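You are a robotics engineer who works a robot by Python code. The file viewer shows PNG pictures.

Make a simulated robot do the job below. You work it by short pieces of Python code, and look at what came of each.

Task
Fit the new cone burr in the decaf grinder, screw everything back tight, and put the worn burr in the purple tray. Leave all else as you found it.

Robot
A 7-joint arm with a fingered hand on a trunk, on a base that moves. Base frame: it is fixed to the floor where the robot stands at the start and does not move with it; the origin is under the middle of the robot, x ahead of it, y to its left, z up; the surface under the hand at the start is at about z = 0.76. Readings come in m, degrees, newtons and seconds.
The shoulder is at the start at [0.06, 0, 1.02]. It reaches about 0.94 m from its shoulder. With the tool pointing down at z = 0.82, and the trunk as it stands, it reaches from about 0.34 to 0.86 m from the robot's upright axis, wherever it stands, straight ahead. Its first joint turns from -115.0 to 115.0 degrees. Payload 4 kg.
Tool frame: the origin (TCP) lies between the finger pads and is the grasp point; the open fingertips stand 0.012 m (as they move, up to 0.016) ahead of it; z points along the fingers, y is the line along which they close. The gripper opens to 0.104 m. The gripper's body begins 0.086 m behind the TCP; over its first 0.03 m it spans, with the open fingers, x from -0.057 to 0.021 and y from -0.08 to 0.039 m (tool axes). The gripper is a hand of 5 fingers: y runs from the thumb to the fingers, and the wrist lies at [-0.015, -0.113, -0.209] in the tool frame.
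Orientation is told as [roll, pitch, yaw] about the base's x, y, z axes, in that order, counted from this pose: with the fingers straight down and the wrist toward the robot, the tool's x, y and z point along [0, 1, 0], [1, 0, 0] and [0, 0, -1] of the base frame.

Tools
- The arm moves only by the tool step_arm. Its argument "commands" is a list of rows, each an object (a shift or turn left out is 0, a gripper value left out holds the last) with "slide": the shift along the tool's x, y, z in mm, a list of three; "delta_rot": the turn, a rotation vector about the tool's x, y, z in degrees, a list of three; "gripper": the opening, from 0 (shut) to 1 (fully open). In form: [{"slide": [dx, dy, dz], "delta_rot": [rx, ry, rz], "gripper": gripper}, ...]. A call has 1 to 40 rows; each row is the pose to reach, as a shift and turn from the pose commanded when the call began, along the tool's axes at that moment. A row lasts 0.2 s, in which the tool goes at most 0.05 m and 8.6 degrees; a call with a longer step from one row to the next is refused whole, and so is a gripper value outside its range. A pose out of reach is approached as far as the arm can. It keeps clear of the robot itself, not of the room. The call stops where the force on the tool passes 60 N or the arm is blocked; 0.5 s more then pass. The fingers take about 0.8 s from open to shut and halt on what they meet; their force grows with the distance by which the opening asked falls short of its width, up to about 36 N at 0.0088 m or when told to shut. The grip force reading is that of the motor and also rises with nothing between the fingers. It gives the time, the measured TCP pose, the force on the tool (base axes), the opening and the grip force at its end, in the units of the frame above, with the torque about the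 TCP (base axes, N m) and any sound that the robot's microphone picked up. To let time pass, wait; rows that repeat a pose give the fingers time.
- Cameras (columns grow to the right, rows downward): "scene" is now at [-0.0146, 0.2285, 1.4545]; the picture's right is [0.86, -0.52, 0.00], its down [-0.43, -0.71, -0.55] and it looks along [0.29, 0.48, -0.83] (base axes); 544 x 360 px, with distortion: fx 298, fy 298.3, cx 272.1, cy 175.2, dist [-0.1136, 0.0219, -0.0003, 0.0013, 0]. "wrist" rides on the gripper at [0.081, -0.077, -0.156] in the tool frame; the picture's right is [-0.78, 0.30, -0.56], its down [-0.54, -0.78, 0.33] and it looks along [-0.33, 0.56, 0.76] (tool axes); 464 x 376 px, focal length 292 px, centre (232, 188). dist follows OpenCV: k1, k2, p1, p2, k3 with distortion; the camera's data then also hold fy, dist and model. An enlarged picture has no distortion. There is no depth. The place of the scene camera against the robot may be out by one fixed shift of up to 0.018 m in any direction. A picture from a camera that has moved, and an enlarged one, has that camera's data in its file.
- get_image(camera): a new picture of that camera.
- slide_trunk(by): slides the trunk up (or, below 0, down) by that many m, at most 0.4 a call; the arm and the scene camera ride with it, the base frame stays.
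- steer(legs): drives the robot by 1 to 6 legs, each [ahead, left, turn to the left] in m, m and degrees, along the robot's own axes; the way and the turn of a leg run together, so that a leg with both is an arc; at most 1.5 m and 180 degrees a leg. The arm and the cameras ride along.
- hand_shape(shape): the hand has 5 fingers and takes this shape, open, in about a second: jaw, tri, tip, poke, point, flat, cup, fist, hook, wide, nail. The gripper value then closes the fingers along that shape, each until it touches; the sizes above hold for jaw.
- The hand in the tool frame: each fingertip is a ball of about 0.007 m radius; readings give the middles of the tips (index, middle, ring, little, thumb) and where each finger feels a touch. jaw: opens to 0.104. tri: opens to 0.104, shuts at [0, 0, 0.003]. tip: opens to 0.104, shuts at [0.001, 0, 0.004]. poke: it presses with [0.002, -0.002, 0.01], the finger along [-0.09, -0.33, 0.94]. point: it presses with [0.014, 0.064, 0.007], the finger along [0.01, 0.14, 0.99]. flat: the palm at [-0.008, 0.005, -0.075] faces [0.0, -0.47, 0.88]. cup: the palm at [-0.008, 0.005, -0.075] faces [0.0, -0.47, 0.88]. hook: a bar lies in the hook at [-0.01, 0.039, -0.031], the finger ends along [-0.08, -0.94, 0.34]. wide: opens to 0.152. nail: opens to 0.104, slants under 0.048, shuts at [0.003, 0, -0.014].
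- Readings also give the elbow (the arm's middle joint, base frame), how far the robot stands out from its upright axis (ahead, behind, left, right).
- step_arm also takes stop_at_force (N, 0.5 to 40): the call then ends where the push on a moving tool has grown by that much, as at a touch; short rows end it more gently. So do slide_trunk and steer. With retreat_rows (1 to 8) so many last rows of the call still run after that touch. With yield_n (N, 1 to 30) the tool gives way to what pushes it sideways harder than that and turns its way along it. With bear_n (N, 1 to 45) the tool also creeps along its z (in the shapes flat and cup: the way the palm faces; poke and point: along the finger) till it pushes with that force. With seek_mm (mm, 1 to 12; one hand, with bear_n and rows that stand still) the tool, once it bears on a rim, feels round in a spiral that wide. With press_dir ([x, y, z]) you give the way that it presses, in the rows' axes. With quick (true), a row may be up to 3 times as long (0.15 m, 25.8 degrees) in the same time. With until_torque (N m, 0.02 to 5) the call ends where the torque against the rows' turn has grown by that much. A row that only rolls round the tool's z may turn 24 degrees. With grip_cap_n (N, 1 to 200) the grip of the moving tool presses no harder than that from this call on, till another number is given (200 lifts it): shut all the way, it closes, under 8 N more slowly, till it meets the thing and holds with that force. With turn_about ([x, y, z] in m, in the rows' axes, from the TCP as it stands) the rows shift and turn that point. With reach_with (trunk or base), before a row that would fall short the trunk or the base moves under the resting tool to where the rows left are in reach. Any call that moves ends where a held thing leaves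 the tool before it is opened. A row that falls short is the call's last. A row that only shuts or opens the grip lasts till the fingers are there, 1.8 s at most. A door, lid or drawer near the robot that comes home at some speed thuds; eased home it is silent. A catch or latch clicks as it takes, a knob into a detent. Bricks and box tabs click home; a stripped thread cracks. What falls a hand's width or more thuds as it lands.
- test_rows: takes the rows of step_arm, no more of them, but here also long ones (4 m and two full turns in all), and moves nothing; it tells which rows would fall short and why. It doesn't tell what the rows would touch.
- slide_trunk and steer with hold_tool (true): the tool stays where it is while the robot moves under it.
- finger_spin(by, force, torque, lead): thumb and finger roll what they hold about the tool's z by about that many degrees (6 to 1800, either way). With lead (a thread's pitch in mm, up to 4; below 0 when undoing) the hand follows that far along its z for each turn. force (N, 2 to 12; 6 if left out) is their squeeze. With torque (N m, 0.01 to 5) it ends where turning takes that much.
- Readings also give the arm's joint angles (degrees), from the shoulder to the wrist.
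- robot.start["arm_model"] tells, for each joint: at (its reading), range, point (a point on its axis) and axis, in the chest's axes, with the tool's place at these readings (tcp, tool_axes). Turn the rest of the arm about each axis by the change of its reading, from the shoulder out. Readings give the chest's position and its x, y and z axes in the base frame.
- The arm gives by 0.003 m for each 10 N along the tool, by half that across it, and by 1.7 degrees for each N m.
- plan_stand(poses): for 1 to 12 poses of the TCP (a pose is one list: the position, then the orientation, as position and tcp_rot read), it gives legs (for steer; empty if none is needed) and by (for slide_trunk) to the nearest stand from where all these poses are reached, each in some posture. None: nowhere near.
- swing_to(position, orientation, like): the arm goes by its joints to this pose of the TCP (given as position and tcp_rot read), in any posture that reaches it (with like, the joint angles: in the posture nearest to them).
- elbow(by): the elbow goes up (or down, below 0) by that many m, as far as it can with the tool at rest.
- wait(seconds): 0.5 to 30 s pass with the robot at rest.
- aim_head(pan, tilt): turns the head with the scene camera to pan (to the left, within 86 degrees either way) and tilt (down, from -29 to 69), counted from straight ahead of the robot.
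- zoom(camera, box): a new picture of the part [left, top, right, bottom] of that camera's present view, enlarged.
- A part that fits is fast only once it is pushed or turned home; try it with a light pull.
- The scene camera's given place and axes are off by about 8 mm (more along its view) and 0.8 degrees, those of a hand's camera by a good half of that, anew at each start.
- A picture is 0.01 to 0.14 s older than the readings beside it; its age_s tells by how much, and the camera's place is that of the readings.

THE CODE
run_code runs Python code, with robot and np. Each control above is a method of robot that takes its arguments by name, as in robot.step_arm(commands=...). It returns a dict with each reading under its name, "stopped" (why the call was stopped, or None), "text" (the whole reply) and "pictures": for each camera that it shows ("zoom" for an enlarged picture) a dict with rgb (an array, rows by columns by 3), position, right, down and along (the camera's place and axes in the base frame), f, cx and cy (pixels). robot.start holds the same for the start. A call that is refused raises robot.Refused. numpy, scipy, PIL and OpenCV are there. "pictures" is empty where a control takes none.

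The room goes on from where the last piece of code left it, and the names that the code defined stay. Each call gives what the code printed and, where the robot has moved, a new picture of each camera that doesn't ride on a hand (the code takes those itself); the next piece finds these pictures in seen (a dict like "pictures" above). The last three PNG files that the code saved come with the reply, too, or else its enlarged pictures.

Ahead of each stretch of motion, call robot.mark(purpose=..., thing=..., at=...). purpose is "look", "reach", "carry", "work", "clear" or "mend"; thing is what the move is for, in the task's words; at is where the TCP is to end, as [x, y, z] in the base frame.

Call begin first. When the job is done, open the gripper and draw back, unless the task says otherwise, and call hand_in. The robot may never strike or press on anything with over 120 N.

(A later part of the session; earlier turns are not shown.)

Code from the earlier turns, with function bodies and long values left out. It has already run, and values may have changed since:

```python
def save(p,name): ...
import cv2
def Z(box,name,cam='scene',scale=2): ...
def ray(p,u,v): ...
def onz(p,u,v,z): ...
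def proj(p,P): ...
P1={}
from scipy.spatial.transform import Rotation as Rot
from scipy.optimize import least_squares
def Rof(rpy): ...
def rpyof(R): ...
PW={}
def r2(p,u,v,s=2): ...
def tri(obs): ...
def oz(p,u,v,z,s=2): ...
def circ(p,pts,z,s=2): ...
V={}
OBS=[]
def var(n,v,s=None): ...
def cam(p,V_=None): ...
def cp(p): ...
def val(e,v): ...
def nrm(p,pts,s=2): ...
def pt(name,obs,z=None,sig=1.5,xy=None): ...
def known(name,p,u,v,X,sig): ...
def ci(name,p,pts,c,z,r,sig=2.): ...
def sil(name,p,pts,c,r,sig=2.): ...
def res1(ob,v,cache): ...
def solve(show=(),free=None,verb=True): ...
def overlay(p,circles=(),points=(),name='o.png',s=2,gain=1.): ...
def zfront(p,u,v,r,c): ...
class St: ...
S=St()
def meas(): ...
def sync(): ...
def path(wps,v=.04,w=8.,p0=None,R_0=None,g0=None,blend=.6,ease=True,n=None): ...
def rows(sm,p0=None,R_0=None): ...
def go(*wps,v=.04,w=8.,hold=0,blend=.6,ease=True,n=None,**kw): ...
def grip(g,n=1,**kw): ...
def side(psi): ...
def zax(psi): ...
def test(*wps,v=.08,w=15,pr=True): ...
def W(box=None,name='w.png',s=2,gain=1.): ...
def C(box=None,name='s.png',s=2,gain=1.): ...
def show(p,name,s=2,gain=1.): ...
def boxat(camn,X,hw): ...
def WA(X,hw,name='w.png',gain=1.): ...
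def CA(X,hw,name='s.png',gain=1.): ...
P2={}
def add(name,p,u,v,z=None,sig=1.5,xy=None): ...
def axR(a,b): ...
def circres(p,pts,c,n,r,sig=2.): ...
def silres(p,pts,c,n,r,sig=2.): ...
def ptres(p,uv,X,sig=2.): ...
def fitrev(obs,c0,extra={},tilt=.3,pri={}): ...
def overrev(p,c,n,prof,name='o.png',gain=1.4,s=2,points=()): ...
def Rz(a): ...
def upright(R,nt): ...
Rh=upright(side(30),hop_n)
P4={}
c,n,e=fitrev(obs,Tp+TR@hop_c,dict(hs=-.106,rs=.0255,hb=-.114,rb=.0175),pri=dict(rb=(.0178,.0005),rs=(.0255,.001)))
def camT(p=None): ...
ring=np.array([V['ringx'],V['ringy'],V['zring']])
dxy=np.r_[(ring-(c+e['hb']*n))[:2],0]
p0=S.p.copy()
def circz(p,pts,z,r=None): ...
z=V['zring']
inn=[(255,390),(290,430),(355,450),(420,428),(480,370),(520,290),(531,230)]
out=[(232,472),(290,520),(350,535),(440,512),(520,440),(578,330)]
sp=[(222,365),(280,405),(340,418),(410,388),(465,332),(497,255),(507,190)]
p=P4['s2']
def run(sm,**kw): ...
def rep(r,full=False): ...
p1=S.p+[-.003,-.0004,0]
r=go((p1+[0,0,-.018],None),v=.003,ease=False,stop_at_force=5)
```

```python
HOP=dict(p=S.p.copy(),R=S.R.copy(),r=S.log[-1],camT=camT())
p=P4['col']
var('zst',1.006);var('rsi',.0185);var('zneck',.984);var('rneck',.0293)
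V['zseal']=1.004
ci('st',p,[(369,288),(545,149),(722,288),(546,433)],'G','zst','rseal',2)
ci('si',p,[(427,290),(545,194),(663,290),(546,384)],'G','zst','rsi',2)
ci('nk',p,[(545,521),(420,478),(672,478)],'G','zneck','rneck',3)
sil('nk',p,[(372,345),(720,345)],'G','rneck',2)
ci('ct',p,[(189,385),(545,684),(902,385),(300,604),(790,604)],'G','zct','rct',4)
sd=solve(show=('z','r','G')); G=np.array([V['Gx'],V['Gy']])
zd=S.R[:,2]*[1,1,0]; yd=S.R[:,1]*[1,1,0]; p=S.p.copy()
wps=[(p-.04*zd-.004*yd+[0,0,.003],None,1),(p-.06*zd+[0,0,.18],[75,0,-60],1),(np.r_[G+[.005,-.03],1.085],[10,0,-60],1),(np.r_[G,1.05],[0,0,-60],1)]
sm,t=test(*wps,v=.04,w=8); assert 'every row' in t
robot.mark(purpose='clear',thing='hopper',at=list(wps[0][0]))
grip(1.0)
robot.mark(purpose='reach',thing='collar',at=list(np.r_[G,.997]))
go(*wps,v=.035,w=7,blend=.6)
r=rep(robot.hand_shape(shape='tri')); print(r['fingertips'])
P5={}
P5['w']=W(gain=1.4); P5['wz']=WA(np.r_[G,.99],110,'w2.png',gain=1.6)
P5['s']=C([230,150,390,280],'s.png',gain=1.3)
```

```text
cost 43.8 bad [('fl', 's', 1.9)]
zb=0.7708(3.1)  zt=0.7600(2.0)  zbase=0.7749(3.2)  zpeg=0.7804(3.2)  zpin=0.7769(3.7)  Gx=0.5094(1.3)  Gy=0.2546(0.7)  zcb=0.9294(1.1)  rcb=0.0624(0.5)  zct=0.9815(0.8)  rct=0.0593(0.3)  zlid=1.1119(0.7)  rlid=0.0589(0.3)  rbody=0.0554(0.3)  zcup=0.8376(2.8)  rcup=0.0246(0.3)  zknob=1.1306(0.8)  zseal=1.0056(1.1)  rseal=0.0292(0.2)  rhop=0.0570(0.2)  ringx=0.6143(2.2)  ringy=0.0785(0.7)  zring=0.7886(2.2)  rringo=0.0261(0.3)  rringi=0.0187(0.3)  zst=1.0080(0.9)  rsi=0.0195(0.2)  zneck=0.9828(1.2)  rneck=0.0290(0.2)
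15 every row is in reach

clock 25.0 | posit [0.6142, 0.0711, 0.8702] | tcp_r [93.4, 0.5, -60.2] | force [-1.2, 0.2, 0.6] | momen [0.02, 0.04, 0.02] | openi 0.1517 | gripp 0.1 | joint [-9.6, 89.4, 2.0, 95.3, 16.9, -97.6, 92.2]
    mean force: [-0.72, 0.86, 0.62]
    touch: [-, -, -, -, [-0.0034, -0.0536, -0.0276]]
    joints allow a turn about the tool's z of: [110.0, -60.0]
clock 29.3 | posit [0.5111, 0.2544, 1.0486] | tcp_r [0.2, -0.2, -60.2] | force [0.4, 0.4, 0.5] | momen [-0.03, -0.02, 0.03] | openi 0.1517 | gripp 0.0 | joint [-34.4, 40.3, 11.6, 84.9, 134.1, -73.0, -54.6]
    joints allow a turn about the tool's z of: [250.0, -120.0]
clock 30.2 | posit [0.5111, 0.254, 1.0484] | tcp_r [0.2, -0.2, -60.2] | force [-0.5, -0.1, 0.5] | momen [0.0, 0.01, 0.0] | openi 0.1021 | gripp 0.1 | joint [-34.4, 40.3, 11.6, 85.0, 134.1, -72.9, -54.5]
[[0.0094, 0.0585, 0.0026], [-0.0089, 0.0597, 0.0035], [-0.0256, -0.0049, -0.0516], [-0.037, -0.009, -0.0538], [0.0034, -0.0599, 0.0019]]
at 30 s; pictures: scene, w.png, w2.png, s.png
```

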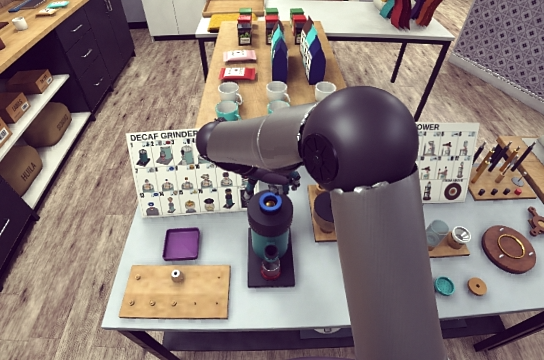

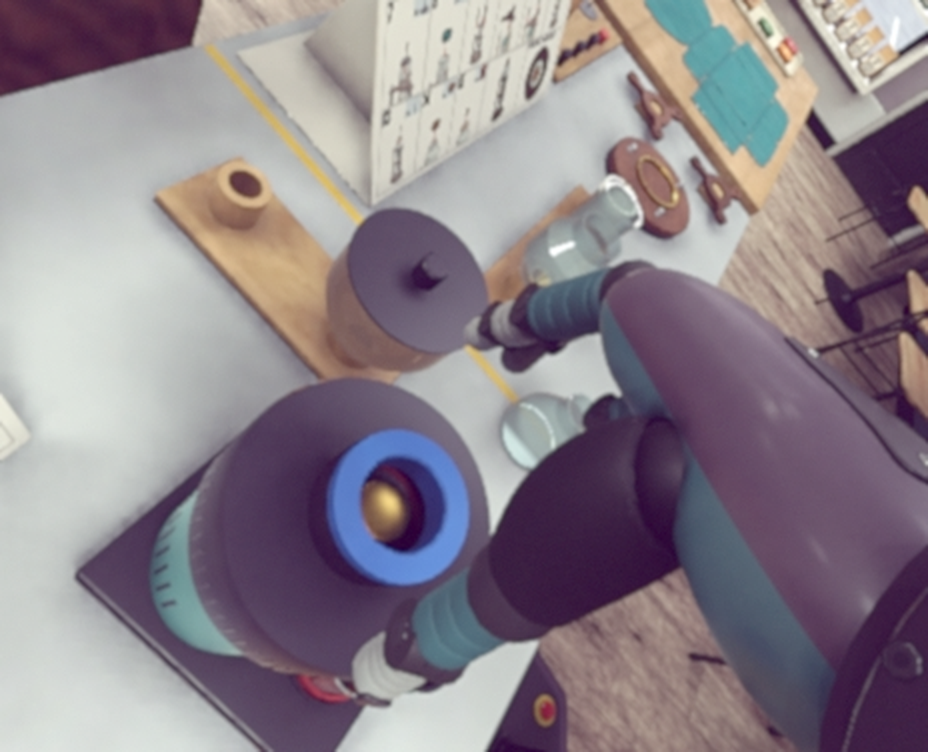

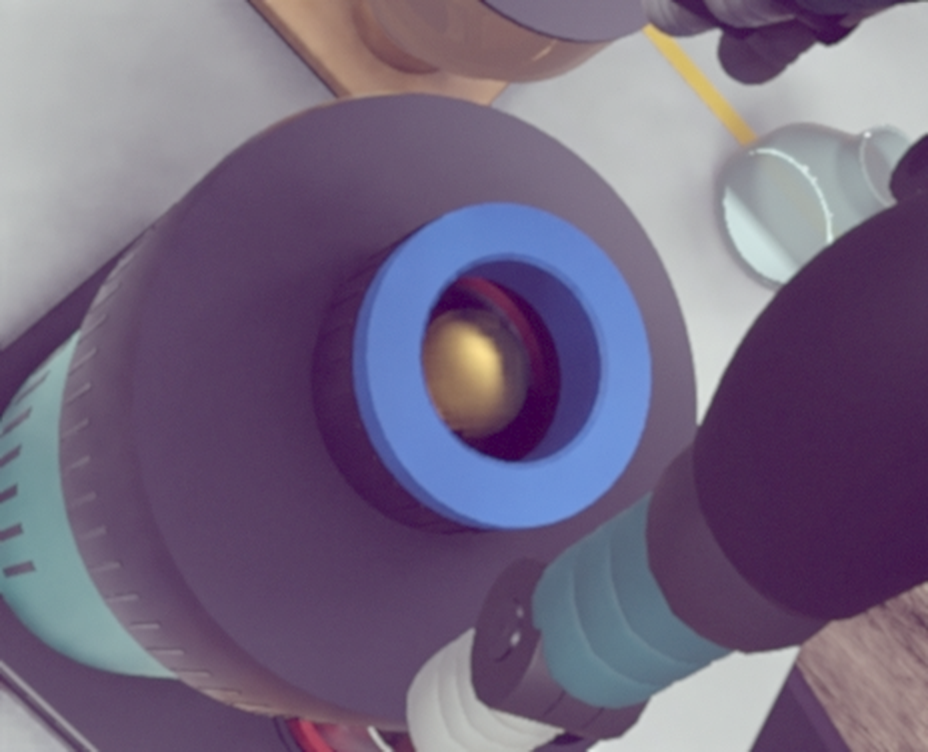

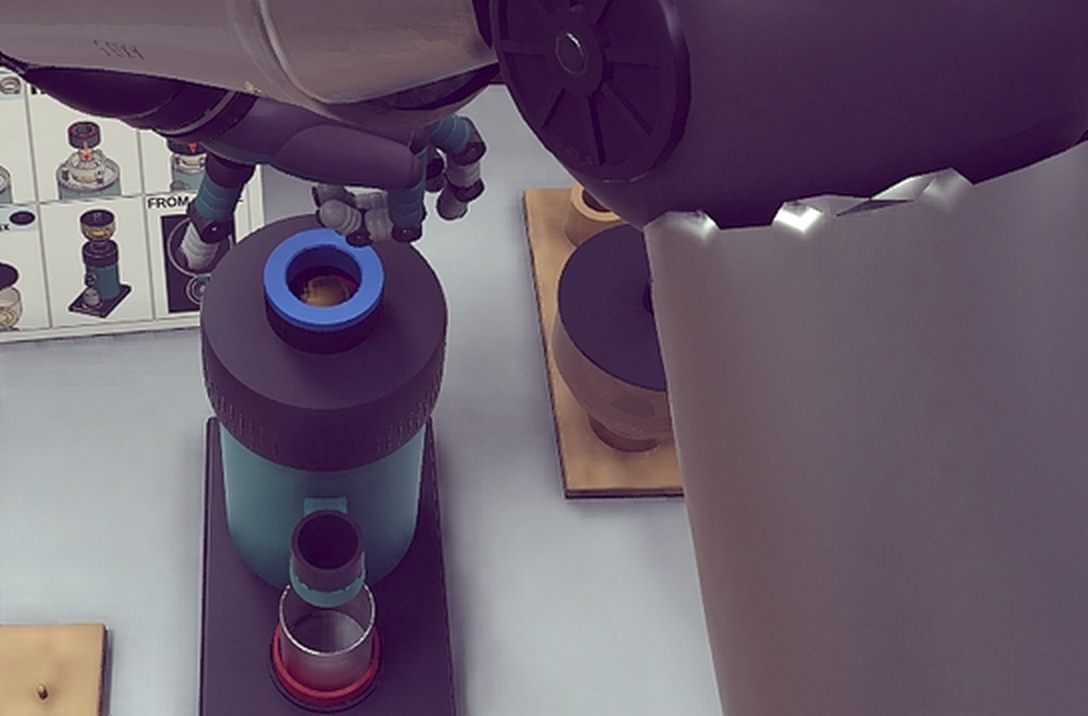

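```python
def pkey(p): return 'n'+p['cam']+'_'+'_'.join(f'{x:.4f}' for x in p['position'])
def regnoise():
    for o in OBS:
        k=pkey(o['p'])
        if o['n'] in('tip','thumb'): continue
        for i in range(3):
            if k+str(i) not in V: var(k+str(i),0,.0009 if o['p']['cam']=='w' else .0006)
def cam(p,V_=None,noise=True):
    v=V if V_ is None else V_; c=p['cam']
    if '_Rc' not in p:
        U,_,Vt=np.linalg.svd(np.c_[p['right'],p['down'],p['along']]); p['_Rc']=U@Vt; p['_k']=pkey(p)
    Rc=p['_Rc']; o=np.array(p['position'])+Rc@np.array([v[f'{c}t{i}'] for i in range(3)])
    if c=='s': o=o+np.array([v[f'ss{i}'] for i in range(3)])
    k=p['_k']
    if noise and k+'0' in v and not p.get('nonoise'): o=o+np.array([v[k+str(i)] for i in range(3)])
    return o,Rc@cv2.Rodrigues(np.array([v[f'{c}r{i}'] for i in range(3)]))[0]
def cp(p):
    o,Rc=cam(p); q={k:v for k,v in p.items() if not k.startswith('_')}; q['position']=o; q['right'],q['down'],q['along']=Rc.T; return q
PW['fing']['nonoise']=PW['thumb']['nonoise']=True
from scipy.ndimage import map_coordinates, gaussian_filter
def snap(p,c,r,n=(0,0,1),arc=(0,360),win=6,N=40,thr=4,sm=1.):
    """edge points (in 2x px) near the projected circle; arc in degrees about z from base x"""
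    n=np.array(n,float); e1=np.cross([0,1,0],n); e1/=np.linalg.norm(e1); e2=np.cross(n,e1)
    t=np.radians(np.linspace(arc[0],arc[1],N))[:,None]; q=cp(p); c=np.array(c)
    A=proj(q,c+r*(np.cos(t)*e1+np.sin(t)*e2)); B=proj(q,c+r*(np.cos(t+.01)*e1+np.sin(t+.01)*e2))
    T=B-A; T/=np.linalg.norm(T,axis=1)[:,None]; Nn=np.c_[-T[:,1],T[:,0]]
    im=gaussian_filter(255*(np.asarray(p['rgb'])/255.)**.7,(sm,sm,0)); s=np.arange(-win,win+.01,.25); out=[]
    for a,nn,tt in zip(A,Nn,T):
        if not(3<a[0]<im.shape[1]-4 and 3<a[1]<im.shape[0]-4): continue
        pr=0
        for dt in(-1.5,0,1.5):
            xy=a+dt*tt+s[:,None]*nn; pr=pr+np.array([map_coordinates(im[...,k],[xy[:,1],xy[:,0]],order=1,mode='nearest') for k in range(3)]).T/3
        g=np.linalg.norm(pr[4:]-pr[:-4],axis=1); i=g.argmax()
        if g[i]>thr and 0<i<len(g)-1:
            lo,hi=max(i-3,0),min(i+4,len(g)); w_=np.maximum(g[lo:hi]-g[i]*.8,0); out.append((a+(s[2:-2][lo:hi]@w_/w_.sum())*nn+.5)*2-.5)
    return np.array(out)
p=P5['wz']
a=snap(p,(*G,V['zst']),V['rseal'],arc=(150,370)); b=snap(p,(*G,V['zst']),V['rsi'],arc=(20,190))
print(len(a),len(b))
ci('st',p,a,'G','zst','rseal',5); ci('si',p,b,'G','zst','rsi',5)
ci('nk',p,[(313,370),(330,440),(325,310),(380,505)],'G','zneck','rneck',4)
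ci('cb',p,[(58,450),(72,545),(120,625),(78,335)],'G','zcb','rcb',4)
add('tube',P5['w'],244,183,sig=2)
pt('hb1',[(P1['hold'],290,158),(P2['s'],832,253),(P4['s'],327,131),(P5['w'],156,193),(P5['s'],525,190)],sig=2.5)
add('bl',P5['w'],80,573,'zbase',2.5)
regnoise(); sd=solve(show=('s','w','z','r','G','hb')); G=np.array([V['Gx'],V['Gy']])
overlay(p,[(*G,V['zst'],V['rseal']),(*G,V['zst'],V['rsi']),(*G,V['zneck'],V['rneck']),(*G,V['zcb'],V['rcb'])],name='o1.png',gain=1.5)
print(camT()[0],S.p,[V[pkey(p)+str(i)] for i in range(3)])
Cc=np.r_[G,.998]
for y0,y1 in ((-60,150),(-100,120),(-120,120)):
    ys=np.linspace(y0,y1,12); test((Cc,[0,0,y0]),*[(Cc,[0,0,y]) for y in ys[1:]],w=12)
```

```text
40 17
cost 51.8 bad [('fl', 's', 2.1)]
st0=-0.0015(1.6)  sr0=0.0077(1.6)  ss0=0.0022(2.3)  wt0=0.0005(0.9)  wr0=0.0034(2.9)  st1=0.0018(3.7)  sr1=0.0014(2.9)  ss1=-0.0044(2.6)  wt1=0.0018(0.9)  wr1=0.0025(2.9)  st2=0.0064(4.7)  sr2=-0.0096(3.2)  ss2=-0.0040(5.9)  wt2=-0.0040(1.3)  wr2=-0.0005(2.7)  zb=0.7713(3.2)  zt=0.7600(2.0)  zbase=0.7776(2.1)  zpeg=0.7819(3.7)  zpin=0.7780(3.9)  Gx=0.5088(0.9)  Gy=0.2543(0.9)  zcb=0.9299(1.1)  rcb=0.0624(0.5)  zct=0.9818(0.9)  rct=0.0592(0.3)  zlid=1.1118(0.9)  rlid=0.0588(0.3)  rbody=0.0553(0.3)  zcup=0.8384(3.0)  rcup=0.0245(0.3)  zknob=1.1305(1.0)  zseal=1.0056(1.2)  rseal=0.0291(0.2)  rhop=0.0569(0.3)  ringx=0.6143(2.3)  ringy=0.0785(0.9)  zring=0.7882(2.5)  rringo=0.0261(0.3)  rringi=0.0187(0.3)  zst=1.0084(0.9)  rsi=0.0191(0.2)  zneck=0.9833(1.2)  rneck=0.0289(0.3)  hb1x=0.7885(3.3)  hb1y=0.1620(1.5)  hb1z=0.7710(3.5)
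[0.5107 0.2545 1.0484] [0.5094 0.2546 1.05  ] [-0.0002755436591709497, 0.0011580077786596638, 0.00010427542004665088]
19 every row is in reach

22 would fall short: row 18, 19, 20, 21, 22 (row 18: joint 7 at its end (1 is at the shoulder); short by 0.0 m and 8.0 degrees; another posture of the arm reaches the last pose; with reach_with the robot looks for a place from which the rows are in reach)

25 would fall short: row 21, 22, 23, 24, 25 (row 21: joint 7 at its end (1 is at the shoulder); short by 0.0 m and 8.0 degrees; another posture of the arm reaches the last pose; with reach_with the robot looks for a place from which the rows are in reach)
at 30 s; pictures: scene, o1.png
```

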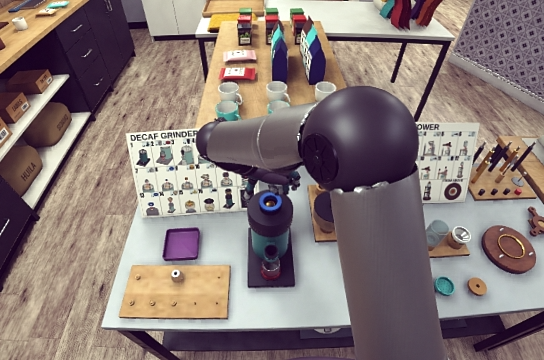

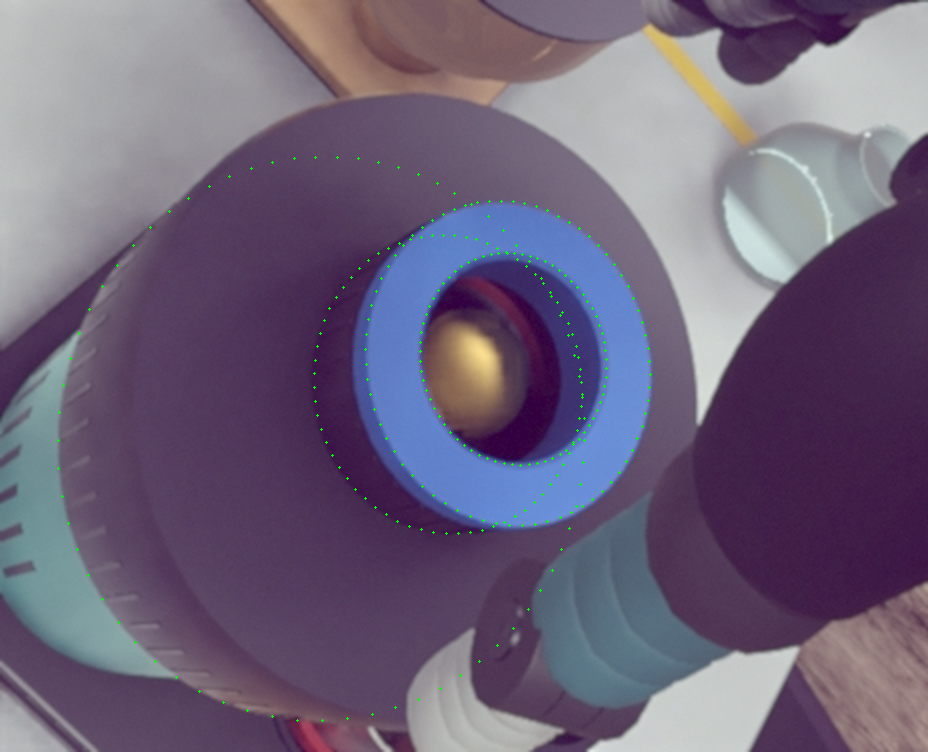

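```python
def resync(k=.6):
    cp_,cR=camT(); mp,mR=meas(); m=(cp_+mp)/2
    Rm=Rot.from_matrix(np.array([cR,mR])).mean().as_matrix()
    print('resync d(mm)',(m-S.p)*1000,'rot',Rot.from_matrix(Rm@S.R.T).as_rotvec(degrees=True).round(2))
    S.p=S.p+k*(m-S.p); S.R=Rot.from_rotvec(Rot.from_matrix(Rm@S.R.T).as_rotvec()*k).as_matrix()@S.R
resync()
y0=-125
Rg=Rof([0,0,y0]); Cc=np.r_[G,.999]-Rg@[.001,0,0]
robot.mark(purpose='reach',thing='collar',at=list(Cc))
go((Cc+[0,0,.018],Rg,.8),(Cc,Rg,.8),v=.012,w=7.5,blend=.4)
resync()
r=grip(0,grip_cap_n=200); print(r['fingertips'])
P5['w2']=WA(np.r_[G,.99],130,'w2.png',gain=1.6)
P5['s2']=CA(np.r_[G,.96],60,'s.png',gain=1.5)
```

```text
resync d(mm) [ 1.5065 -0.3308 -1.6079] rot [-0.1  -0.29 -0.26]
clock 33.0 | posit [0.5071, 0.2551, 1.0011] | tcp_r [-0.1, 0.2, -124.7] | force [-0.2, 0.5, 0.2] | momen [-0.02, 0.03, 0.0] | openi 0.0814 | gripp 0.1 | joint [-25.4, 60.3, 21.0, 58.4, 153.8, -100.6, -9.3]
    joints allow a turn about the tool's z of: [190.0, -160.0]
resync d(mm) [-0.7944  0.4881  1.2409] rot [ 0.21 -0.01  0.22]
clock 34.8 | posit [0.5078, 0.2547, 1.0007] | tcp_r [-0.2, 0.2, -124.7] | force [-0.6, 0.1, 0.3] | momen [0.02, 0.01, -0.01] | openi 0.0499 | gripp 35.7 | joint [-25.4, 60.4, 20.9, 58.2, 153.8, -100.7, -9.4]
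    mean force: [-0.22, -0.2, -0.07]
    touch: [[0.0076, 0.0274, 0.0038], [-0.0078, 0.0267, 0.0044], -, -, [0.0014, -0.0286, 0.0038]]
    joints allow a turn about the tool's z of: [190.0, -160.0]
[[0.0093, 0.0322, 0.0039], [-0.0087, 0.0322, 0.0038], [-0.0247, -0.0066, -0.0576], [-0.0359, -0.0075, -0.0639], [0.0, -0.0342, 0.0036]]
at 35 s; pictures: scene, w2.png, s.png
```

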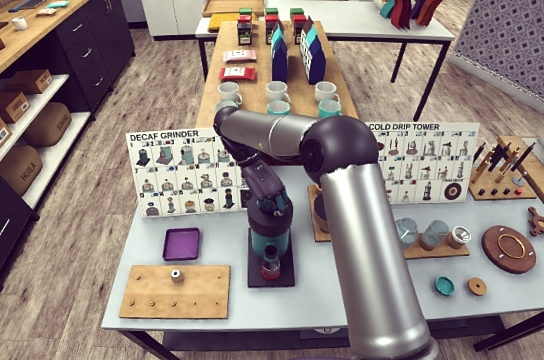

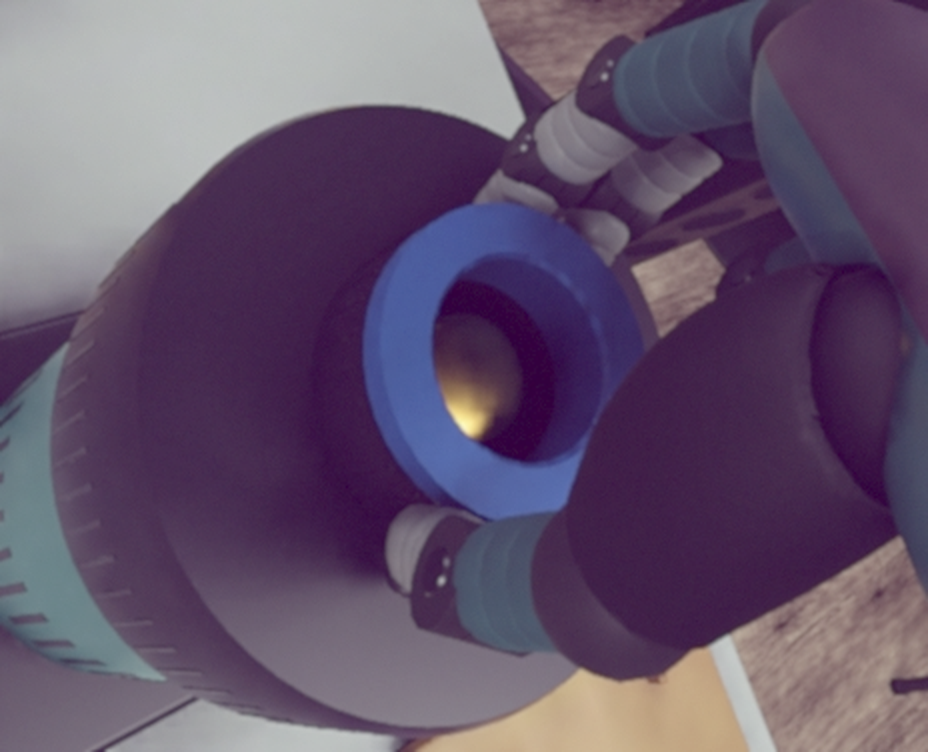

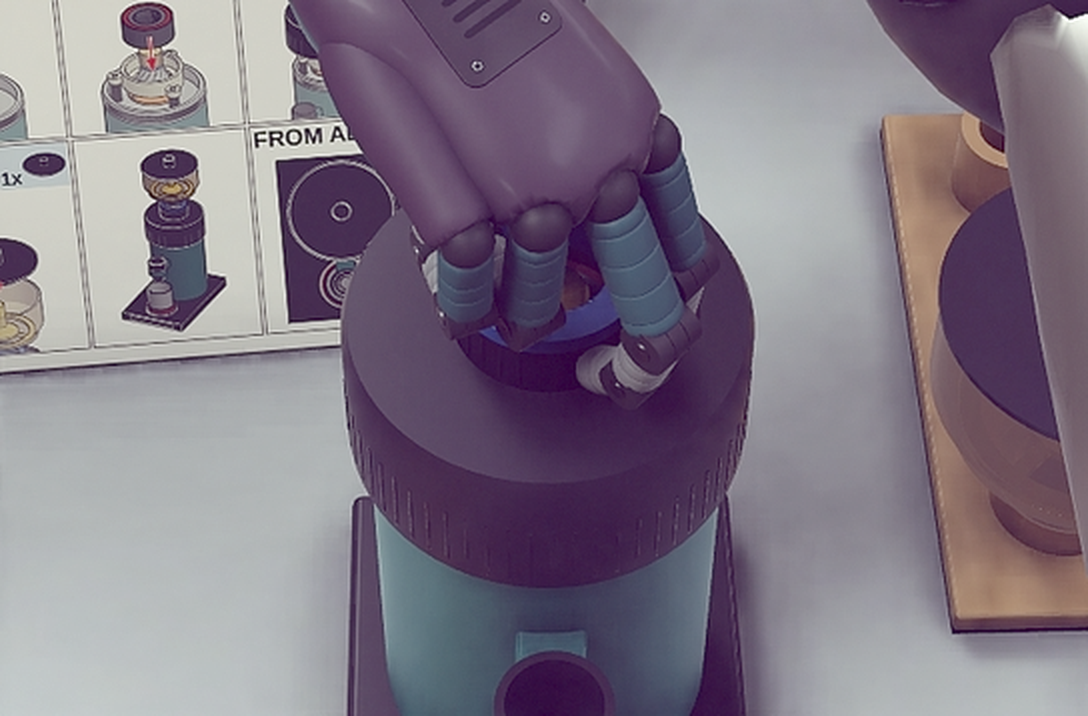

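```python
def turn(deg,dz=0,w=12,g=None,ease=True,off=(0,0,0),**kw):
    """deg>0: anticlockwise from above, about the tool axis; dz rise in m"""
    n=int(np.ceil(abs(deg)/w))+(1 if ease and abs(deg)>3*w else 0); sp=np.ones(n)
    if ease and n>=4: sp[0]=.5; sp[-1]=.5
    t=np.cumsum(sp)/sp.sum(); g=S.g if g is None else g
    D=S.R.T@(np.array([0,0,dz])+off); ax=S.R.T@np.array([0,0,1.]); p_,R_=S.p.copy(),S.R.copy()
    rw=[dict(slide=[round(float(x),3) for x in D*k*1000],delta_rot=[0,0,round(float(-deg*k),3)],gripper=g) for k in t]
    r=rep(robot.step_arm(commands=rw,**kw)); S.g=g; k=1
    if r['stopped'] or 'out of reach' in r['text']:
        a=-Rot.from_matrix(R_.T@meas()[1]).as_rotvec(degrees=True)[2]
        if a*deg<0 and abs(a)>60: a+=360*np.sign(deg)
        k=a/deg
    S.p=p_+R_@D*k; S.R=R_@Rz(-deg*k); S.turned=deg*k
    if 'bear_n' in kw: S.p[2]=(r['position'][2]+camT()[0][2])/2
    return r
COL0=dict(p=S.p.copy(),R=S.R.copy(),r=S.log[-1])
robot.mark(purpose='work',thing='collar',at=list(S.p))
r=turn(24,dz=.0002,w=3,ease=False,until_torque=1.6); print(r['fingertips'])
P5['w3']=WA(np.r_[G,.99],130,'w2.png',gain=1.6)
P5['s3']=CA(np.r_[G,.96],60,'s.png',gain=1.5)
```

```text
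clock 37.0 | posit [0.5102, 0.2544, 1.0003] | tcp_r [0.1, 0.2, -101.5] | force [1.4, -1.6, 1.4] | momen [-0.11, 0.02, -0.09] | openi 0.0401 | gripp 36.0 | joint [-26.7, 56.6, 22.6, 66.7, 141.9, -93.9, -24.1]
    touch: [[0.008, 0.0276, 0.0039], [-0.0085, 0.0279, 0.004], -, -, [-0.0039, -0.0285, 0.002]]
    joints allow a turn about the tool's z of: [210.0, -130.0]
[[0.0093, 0.0322, 0.0039], [-0.0087, 0.0322, 0.0038], [-0.0249, -0.0037, -0.0648], [-0.0371, -0.0054, -0.0699], [-0.005, -0.0314, 0.003]]
at 37 s; pictures: scene, w2.png, s.png
```

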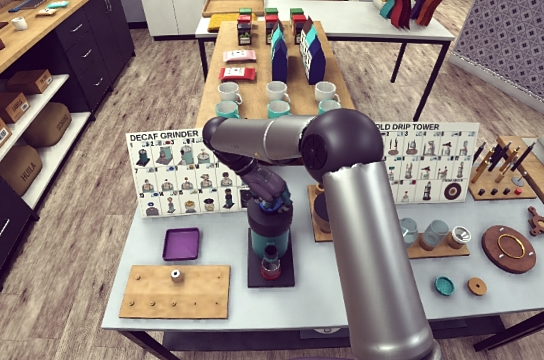

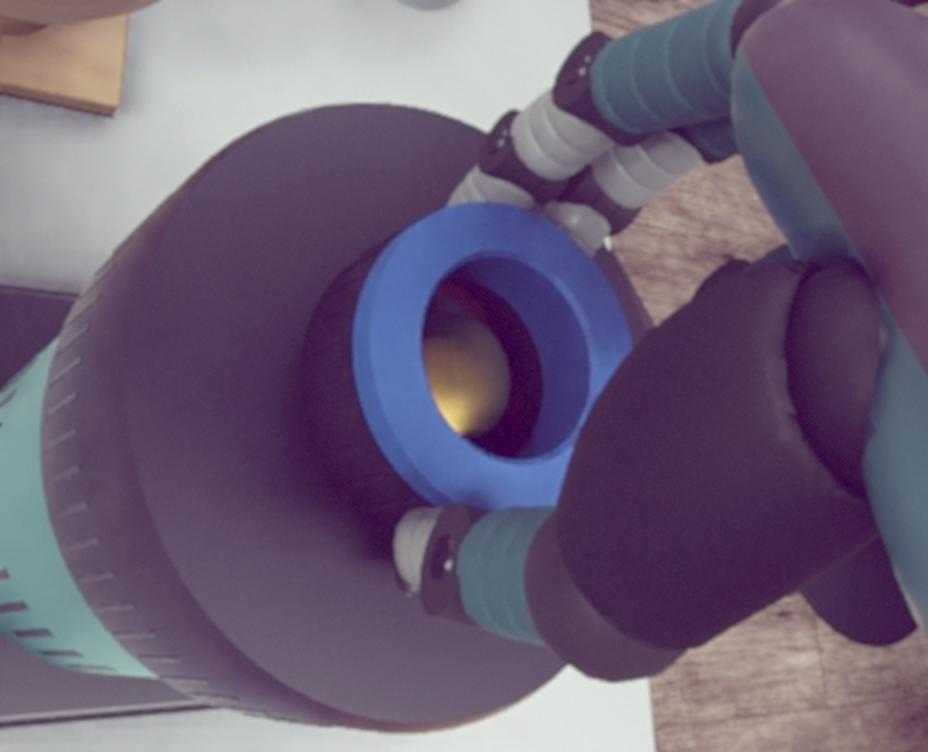

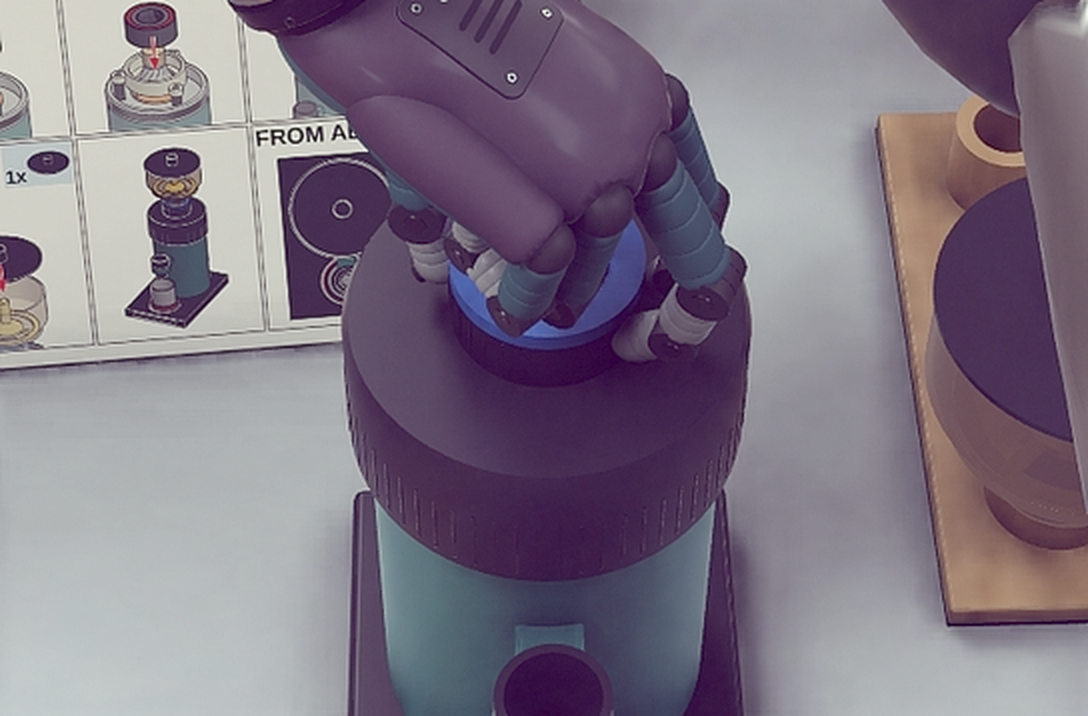

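```python
r=turn(156,dz=.0016,w=14,until_torque=1.2); print(r['fingertips'],S.turned)
col_turn=24+S.turned
P5['w4']=WA(np.r_[G,.99],130,'w2.png',gain=1.6)
P5['s4']=CA(np.r_[G,.96],60,'s.png',gain=1.5)
print(camT()[0],S.p)
```

```text
clock 40.2 | posit [0.5105, 0.2533, 1.0014] | tcp_r [-0.1, 0.2, 54.9] | force [6.0, -2.6, 0.3] | momen [-0.08, 0.05, -0.09] | openi 0.0408 | gripp 36.0 | joint [23.7, 54.0, 61.9, 105.6, 109.9, -22.1, -161.6]
    touch: [[0.0072, 0.0283, 0.0033], [-0.0086, 0.0265, 0.0037], -, -, [0.0009, -0.0283, 0.0027]]
    joints allow a turn about the tool's z of: [0.0, 0.0]
[[0.0083, 0.0314, 0.0031], [-0.0099, 0.0304, 0.0035], [-0.0249, -0.0037, -0.0648], [-0.0371, -0.0054, -0.0699], [0.001, -0.0327, 0.0034]] 156
[0.5095 0.2526 1.0013] [0.5075 0.2552 1.0015]
at 40 s; pictures: scene, w2.png, s.png
```

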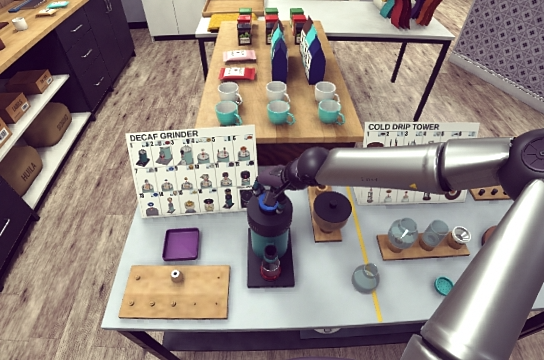

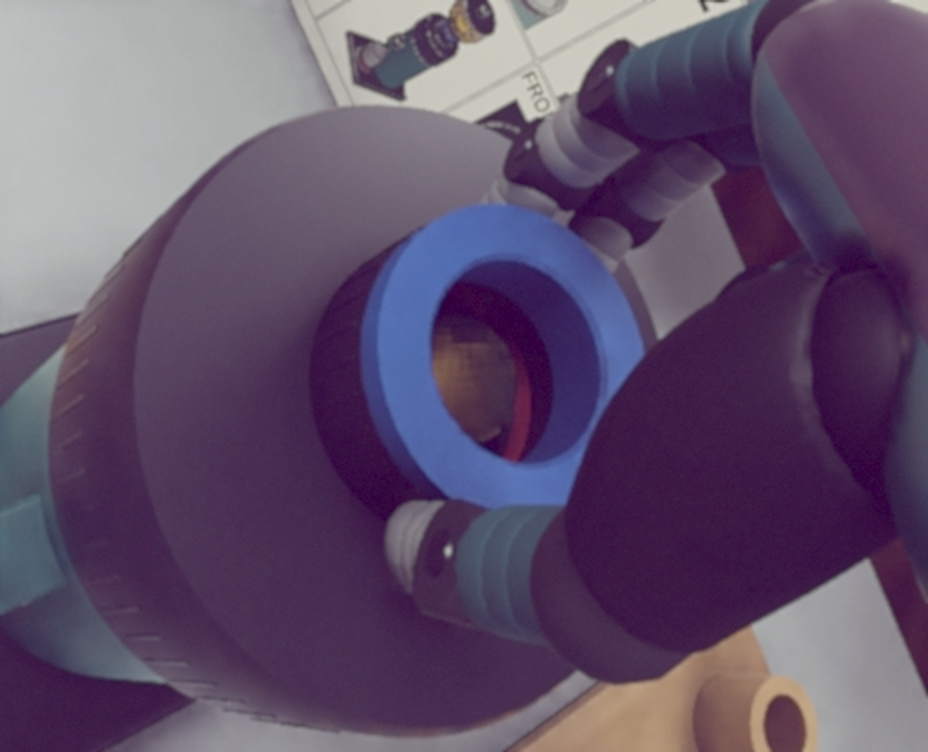

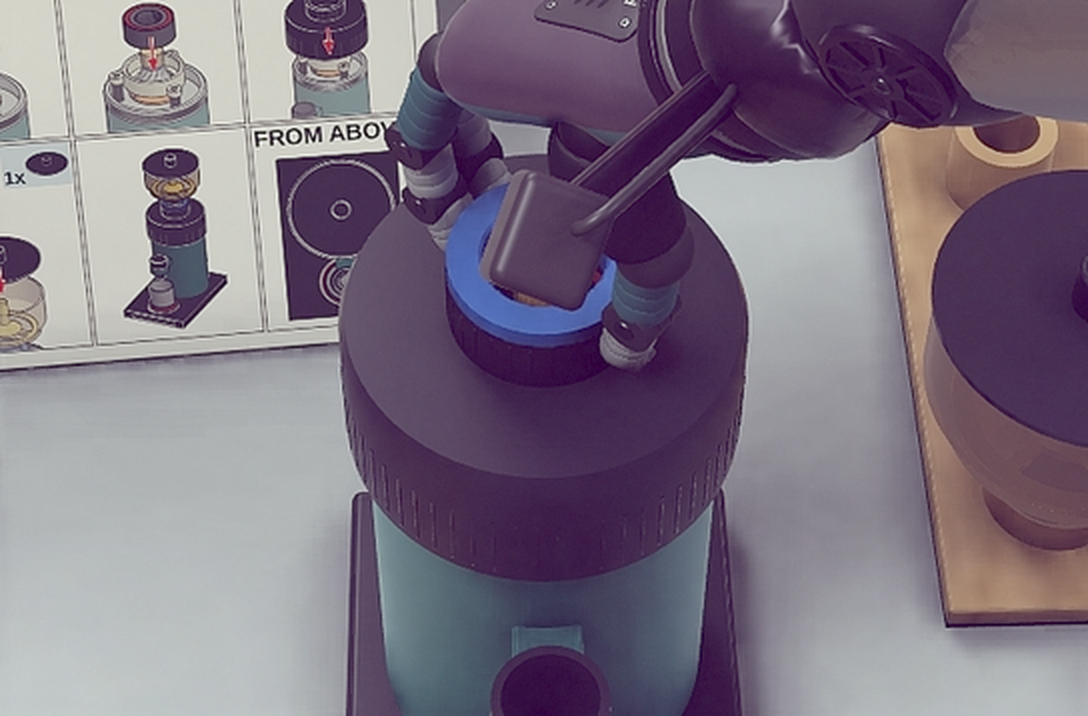

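```python
for A in (215,245,275):
    a=list(np.linspace(0,A,16)[1:])+list(np.linspace(A,5,16)[1:])
    t=robot.test_rows(commands=[dict(delta_rot=[0,0,float(x)]) for x in a])['text']
    print(A,t.split('fingertips')[0][:300])
print(S.r['elbow'])
def colz(p,hint,win=5):
    a=snap(p,(*G,hint),V['rcb'],arc=(150,230),win=win); q=cp(p)
    zs=[zfront(p,u,v,V['rcb'],G) for u,v in a]; return np.median(zs),len(zs)
for k in ('s2','s3','s4'): print(k,colz(P5[k],.931))
```

```text
215 every row is in reach

245 every row is in reach

275 every row is in reach

[0.3175, -0.1158, 1.3949]
s2 (np.float64(0.9307906854783135), 40)
s3 (np.float64(0.930908336485061), 40)
s4 (np.float64(0.9315624775737634), 40)
at 40 s; pictures: scene
```

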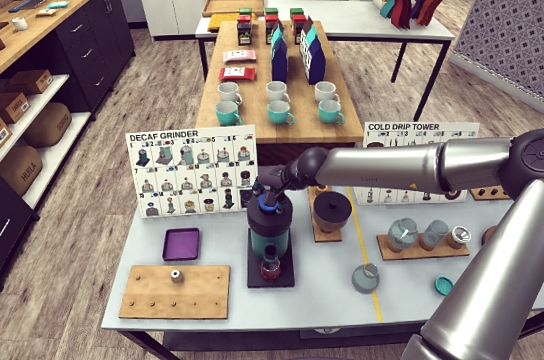

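```python
def rise(p,hint=.931):
    # register on the fixed chute mouth and base corners by template, then read the collar's lower edge
    a=snap(p,(*G,hint),V['rcb'],arc=(160,220),win=5,sm=.7)
    zs=np.median([zfront(p,u,v,V['rcb'],G) for u,v in a])
    q=cp(p); u,v=proj(q,REF)[0]; g=cv2.cvtColor(p['rgb'],cv2.COLOR_RGB2GRAY).astype(np.float32)
    pat=cv2.getRectSubPix(np.log(g+10),(60,50),(float(u),float(v)))
    return zs,pat
REF=oz(cp(P5['s2']),551,660,.9)
z0,pat0=rise(P5['s2'])
for k in ('s3','s4'):
    z1,pat=rise(P5[k]); M=np.eye(2,3,dtype=np.float32)
    _,M=cv2.findTransformECC(pat0,pat,M,cv2.MOTION_TRANSLATION)
    q=cp(P5[k]); ppm=(proj(q,np.r_[G[0]-.062,G[1],.932])-proj(q,np.r_[G[0]-.062,G[1],.931]))[0,1]
    print(k,(z1-z0)*1000,M[:,2],ppm,'rise mm',(z1-z0)*1000-M[1,2]/ppm)
```

```text
s3 0.07362126403642755 [0.041  0.3721] -0.8677475966138104 rise mm 0.5024810821961208
s4 0.735012982424732 [-0.3992  0.7306] -0.866393234259931 rise mm 1.578287149264181
at 40 s; pictures: none, as the robot has not moved
```

```python
def rewind(deg,gopen,off=(0,0,0),w=20,**kw):
    n=int(np.ceil(abs(deg)/w))+1; sp=np.ones(n); sp[0]=sp[-1]=.5; t=np.cumsum(sp)/sp.sum()
    D=S.R.T@np.array(off,float)*1000
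    rw=[dict(gripper=gopen)]+[dict(slide=[float(x) for x in D*k],delta_rot=[0,0,float(-deg*k)],gripper=gopen) for k in t]
    r=rep(robot.step_arm(commands=rw,**kw)); S.g=gopen
    assert not r['stopped'] and 'out of reach' not in r['text']
    S.p=S.p+off; S.R=S.R@Rz(-deg); return r
def fmean():
    return np.array(S.r['force'])
rewind(-270,.70,off=np.array([.0008,-.0005,-.001]))
resync(.4)
grip(0)
r=turn(265,dz=.0022+.002,w=16,until_torque=1.0); col_turn+=S.turned; print(col_turn,r['fingertips'])
P5['w5']=WA(np.r_[G,.99],130,'w2.png',gain=1.6)
P5['s5']=CA(np.r_[G,.96],60,'s.png',gain=1.5)
def rise2(p):
    z1,pat=rise(p,rise2.h); M=np.eye(2,3,dtype=np.float32); _,M=cv2.findTransformECC(pat0,pat,M,cv2.MOTION_TRANSLATION)
    rise2.h=z1; return (z1-z0)*1000+M[1,2]/.867
rise2.h=.934; print(rise2(P5['s5']),camT()[0],S.p)
```

```text
clock 45.5 | posit [0.5103, 0.254, 0.9996] | tcp_r [0.1, 0.1, 145.1] | force [0.5, 0.4, -0.8] | momen [-0.02, 0.02, 0.03] | openi 0.0757 | gripp 0.2 | joint [10.7, 74.5, 69.1, 66.6, 150.0, -82.9, 79.1]
    joints allow a turn about the tool's z of: [100.0, -270.0]
resync d(mm) [ 1.8801 -0.3367 -0.7724] rot [-0.25 -0.05 -0.15]
clock 47.1 | posit [0.5095, 0.2551, 0.9983] | tcp_r [-0.1, 0.1, 145.2] | force [-0.6, 1.4, -0.5] | momen [0.03, -0.03, 0.04] | openi 0.0493 | gripp 35.9 | joint [10.8, 74.6, 69.1, 66.7, 149.9, -82.8, 78.9]
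    mean force: [-0.29, 0.5, -0.05]
    touch: [[0.0076, 0.0281, 0.0038], [-0.0081, 0.0269, 0.0039], -, -, [0.0015, -0.0289, 0.0028]]
    joints allow a turn about the tool's z of: [100.0, -270.0]
clock 51.3 | posit [0.5112, 0.254, 1.0024] | tcp_r [-0.1, -0.2, 50.0] | force [3.5, -0.5, -3.1] | momen [-0.1, 0.02, -0.05] | openi 0.0393 | gripp 36.2 | joint [25.7, 57.6, 66.9, 107.0, 95.2, -27.6, -145.7]
    touch: [[0.0081, 0.0266, 0.0046], [-0.0084, 0.0253, 0.0037], -, -, [-0.0002, -0.0286, 0.003]]
    joints allow a turn about the tool's z of: [360.0, -10.0]
445 [[0.0095, 0.0312, 0.0035], [-0.0102, 0.0306, 0.0042], [-0.025, -0.0045, -0.067], [-0.0369, -0.0053, -0.0712], [0.0007, -0.0337, 0.0024]]
3.1541463737109607 [0.51   0.2535 1.0016] [0.5091 0.2546 1.0044]
at 51 s; pictures: scene, w2.png, s.png
```

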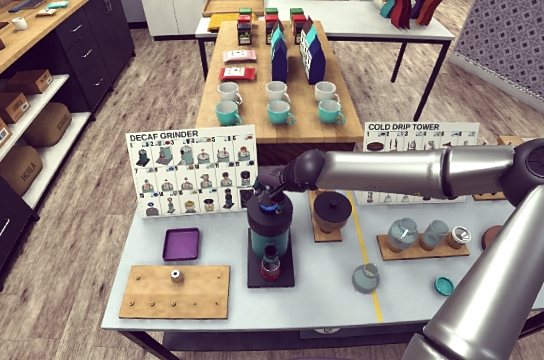

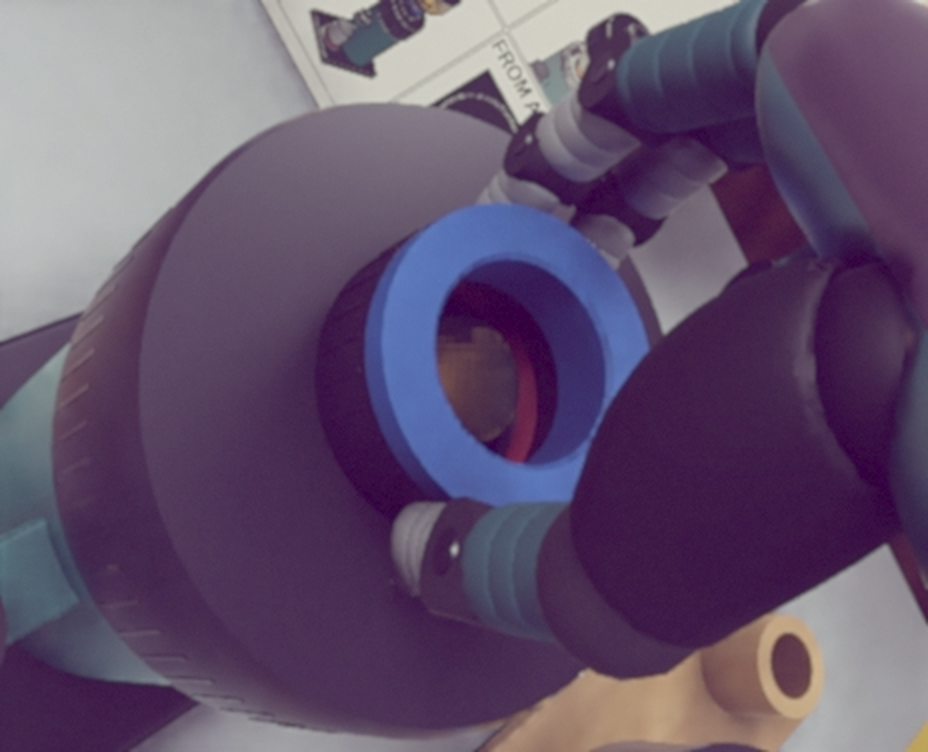

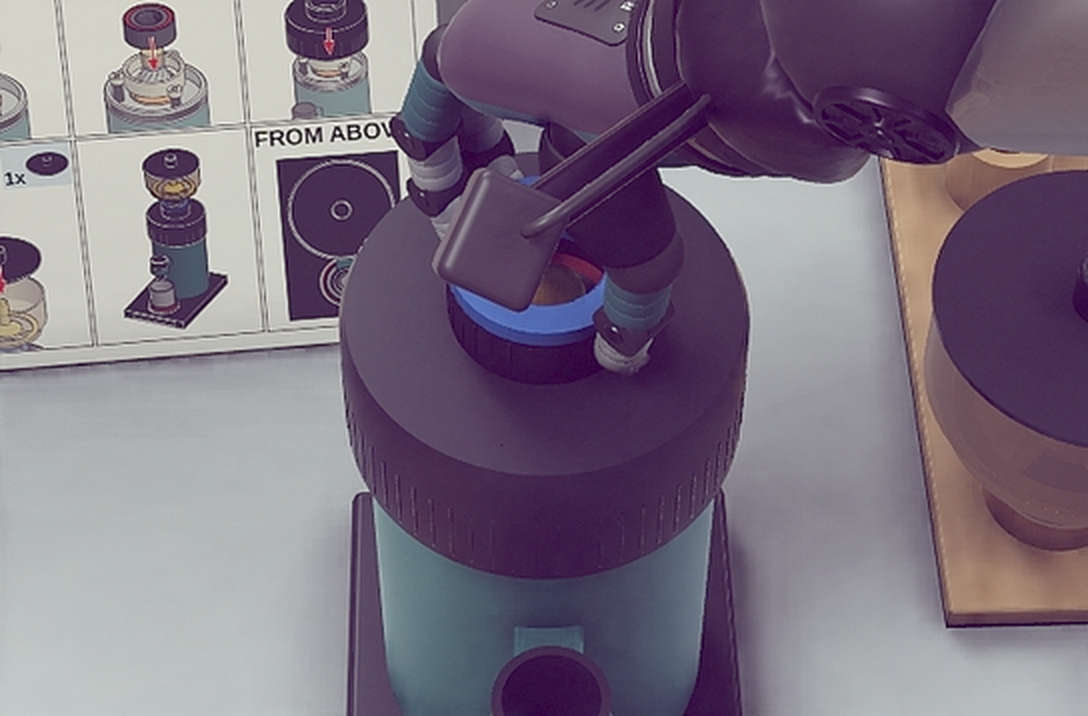

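```python
r=go((S.p+[0,0,.008],None),v=.002,ease=False,stop_at_force=5)
P5['s6']=CA(np.r_[G,.96],60,None); print(rise2(P5['s6']),camT()[0],S.p)
```

```text
clock 52.3 | posit [0.5112, 0.2539, 1.0022] | tcp_r [0.0, -0.3, 50.0] | force [1.8, -1.1, -3.6] | momen [-0.08, 0.02, -0.04] | openi 0.0392 | gripp 36.0 | joint [25.7, 57.7, 66.9, 106.9, 95.1, -27.6, -145.7]
    touch: [[0.0084, 0.027, 0.0041], [-0.0085, 0.0264, 0.0042], -, -, [-0.0008, -0.0295, 0.0029]]
    joints allow a turn about the tool's z of: [360.0, -10.0]
    stopped in row 3: the force on the tool changed by as much as was asked; the commanded pose now lies on the row's line, as far along as the tool got
2.9867014068923616 [0.51   0.2535 1.0014] [0.5091 0.2546 1.0044]
at 52 s; pictures: scene, 151_zoom.png
```

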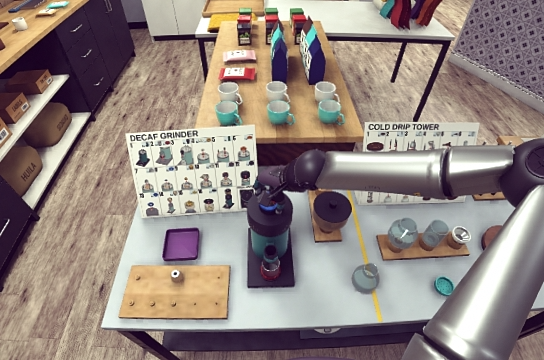

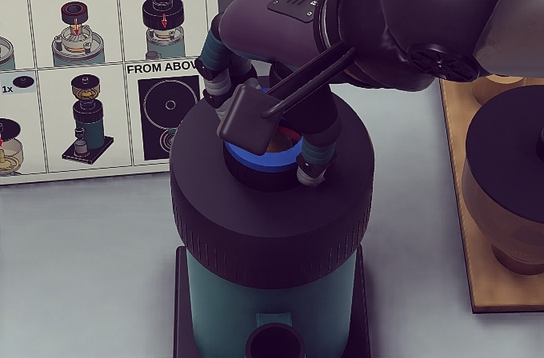

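```python
rewind(-265,.70,off=np.array([0,0,-.001]))
resync(.6); zs=S.p[2]
grip(0)
r=turn(265,dz=.0019+.003,w=16,until_torque=1.0); col_turn+=S.turned; print(col_turn,r['fingertips'])
P5['s7']=CA(np.r_[G,.96],60,'s.png',gain=1.5); print(rise2(P5['s7']),camT()[0],S.p)
```

```text
clock 57.6 | posit [0.5093, 0.254, 1.0007] | tcp_r [0.2, 0.0, 145.0] | force [0.5, -0.3, -0.1] | momen [-0.01, -0.03, 0.02] | openi 0.0722 | gripp 0.0 | joint [11.7, 77.1, 73.8, 66.5, 145.5, -84.8, 81.5]
    joints allow a turn about the tool's z of: [100.0, -270.0]
resync d(mm) [ 0.1636  0.078  -2.7028] rot [-0.15  0.12 -0.07]
clock 59.0 | posit [0.5111, 0.2548, 1.0013] | tcp_r [-0.1, -0.1, 145.0] | force [1.1, -0.3, 0.4] | momen [0.0, -0.03, -0.03] | openi 0.0474 | gripp 35.7 | joint [11.8, 77.2, 73.8, 66.5, 145.7, -84.7, 81.4]
    mean force: [0.12, 0.32, 0.0]
    touch: [[0.0085, 0.0288, 0.0044], [-0.0077, 0.0282, 0.003], -, -, [0.0009, -0.028, 0.0034]]
    joints allow a turn about the tool's z of: [100.0, -270.0]
clock 63.2 | posit [0.5091, 0.2534, 1.0038] | tcp_r [-0.3, 0.0, 50.1] | force [1.0, -4.2, -7.3] | momen [-0.02, 0.02, -0.08] | openi 0.0404 | gripp 36.2 | joint [26.2, 58.4, 68.2, 107.0, 94.4, -29.1, -145.5]
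    touch: [[0.0077, 0.028, 0.0041], [-0.0096, 0.0277, 0.0027], -, -, [0.001, -0.0287, 0.0024]]
    joints allow a turn about the tool's z of: [360.0, -10.0]
710 [[0.0099, 0.0322, 0.0042], [-0.0106, 0.0302, 0.0034], [-0.025, -0.0038, -0.0659], [-0.0371, -0.0053, -0.07], [0.0012, -0.0328, 0.0032]]
4.547081983376903 [0.5095 0.2533 1.0028] [0.5092 0.2546 1.0067]
at 63 s; pictures: scene, s.png
```

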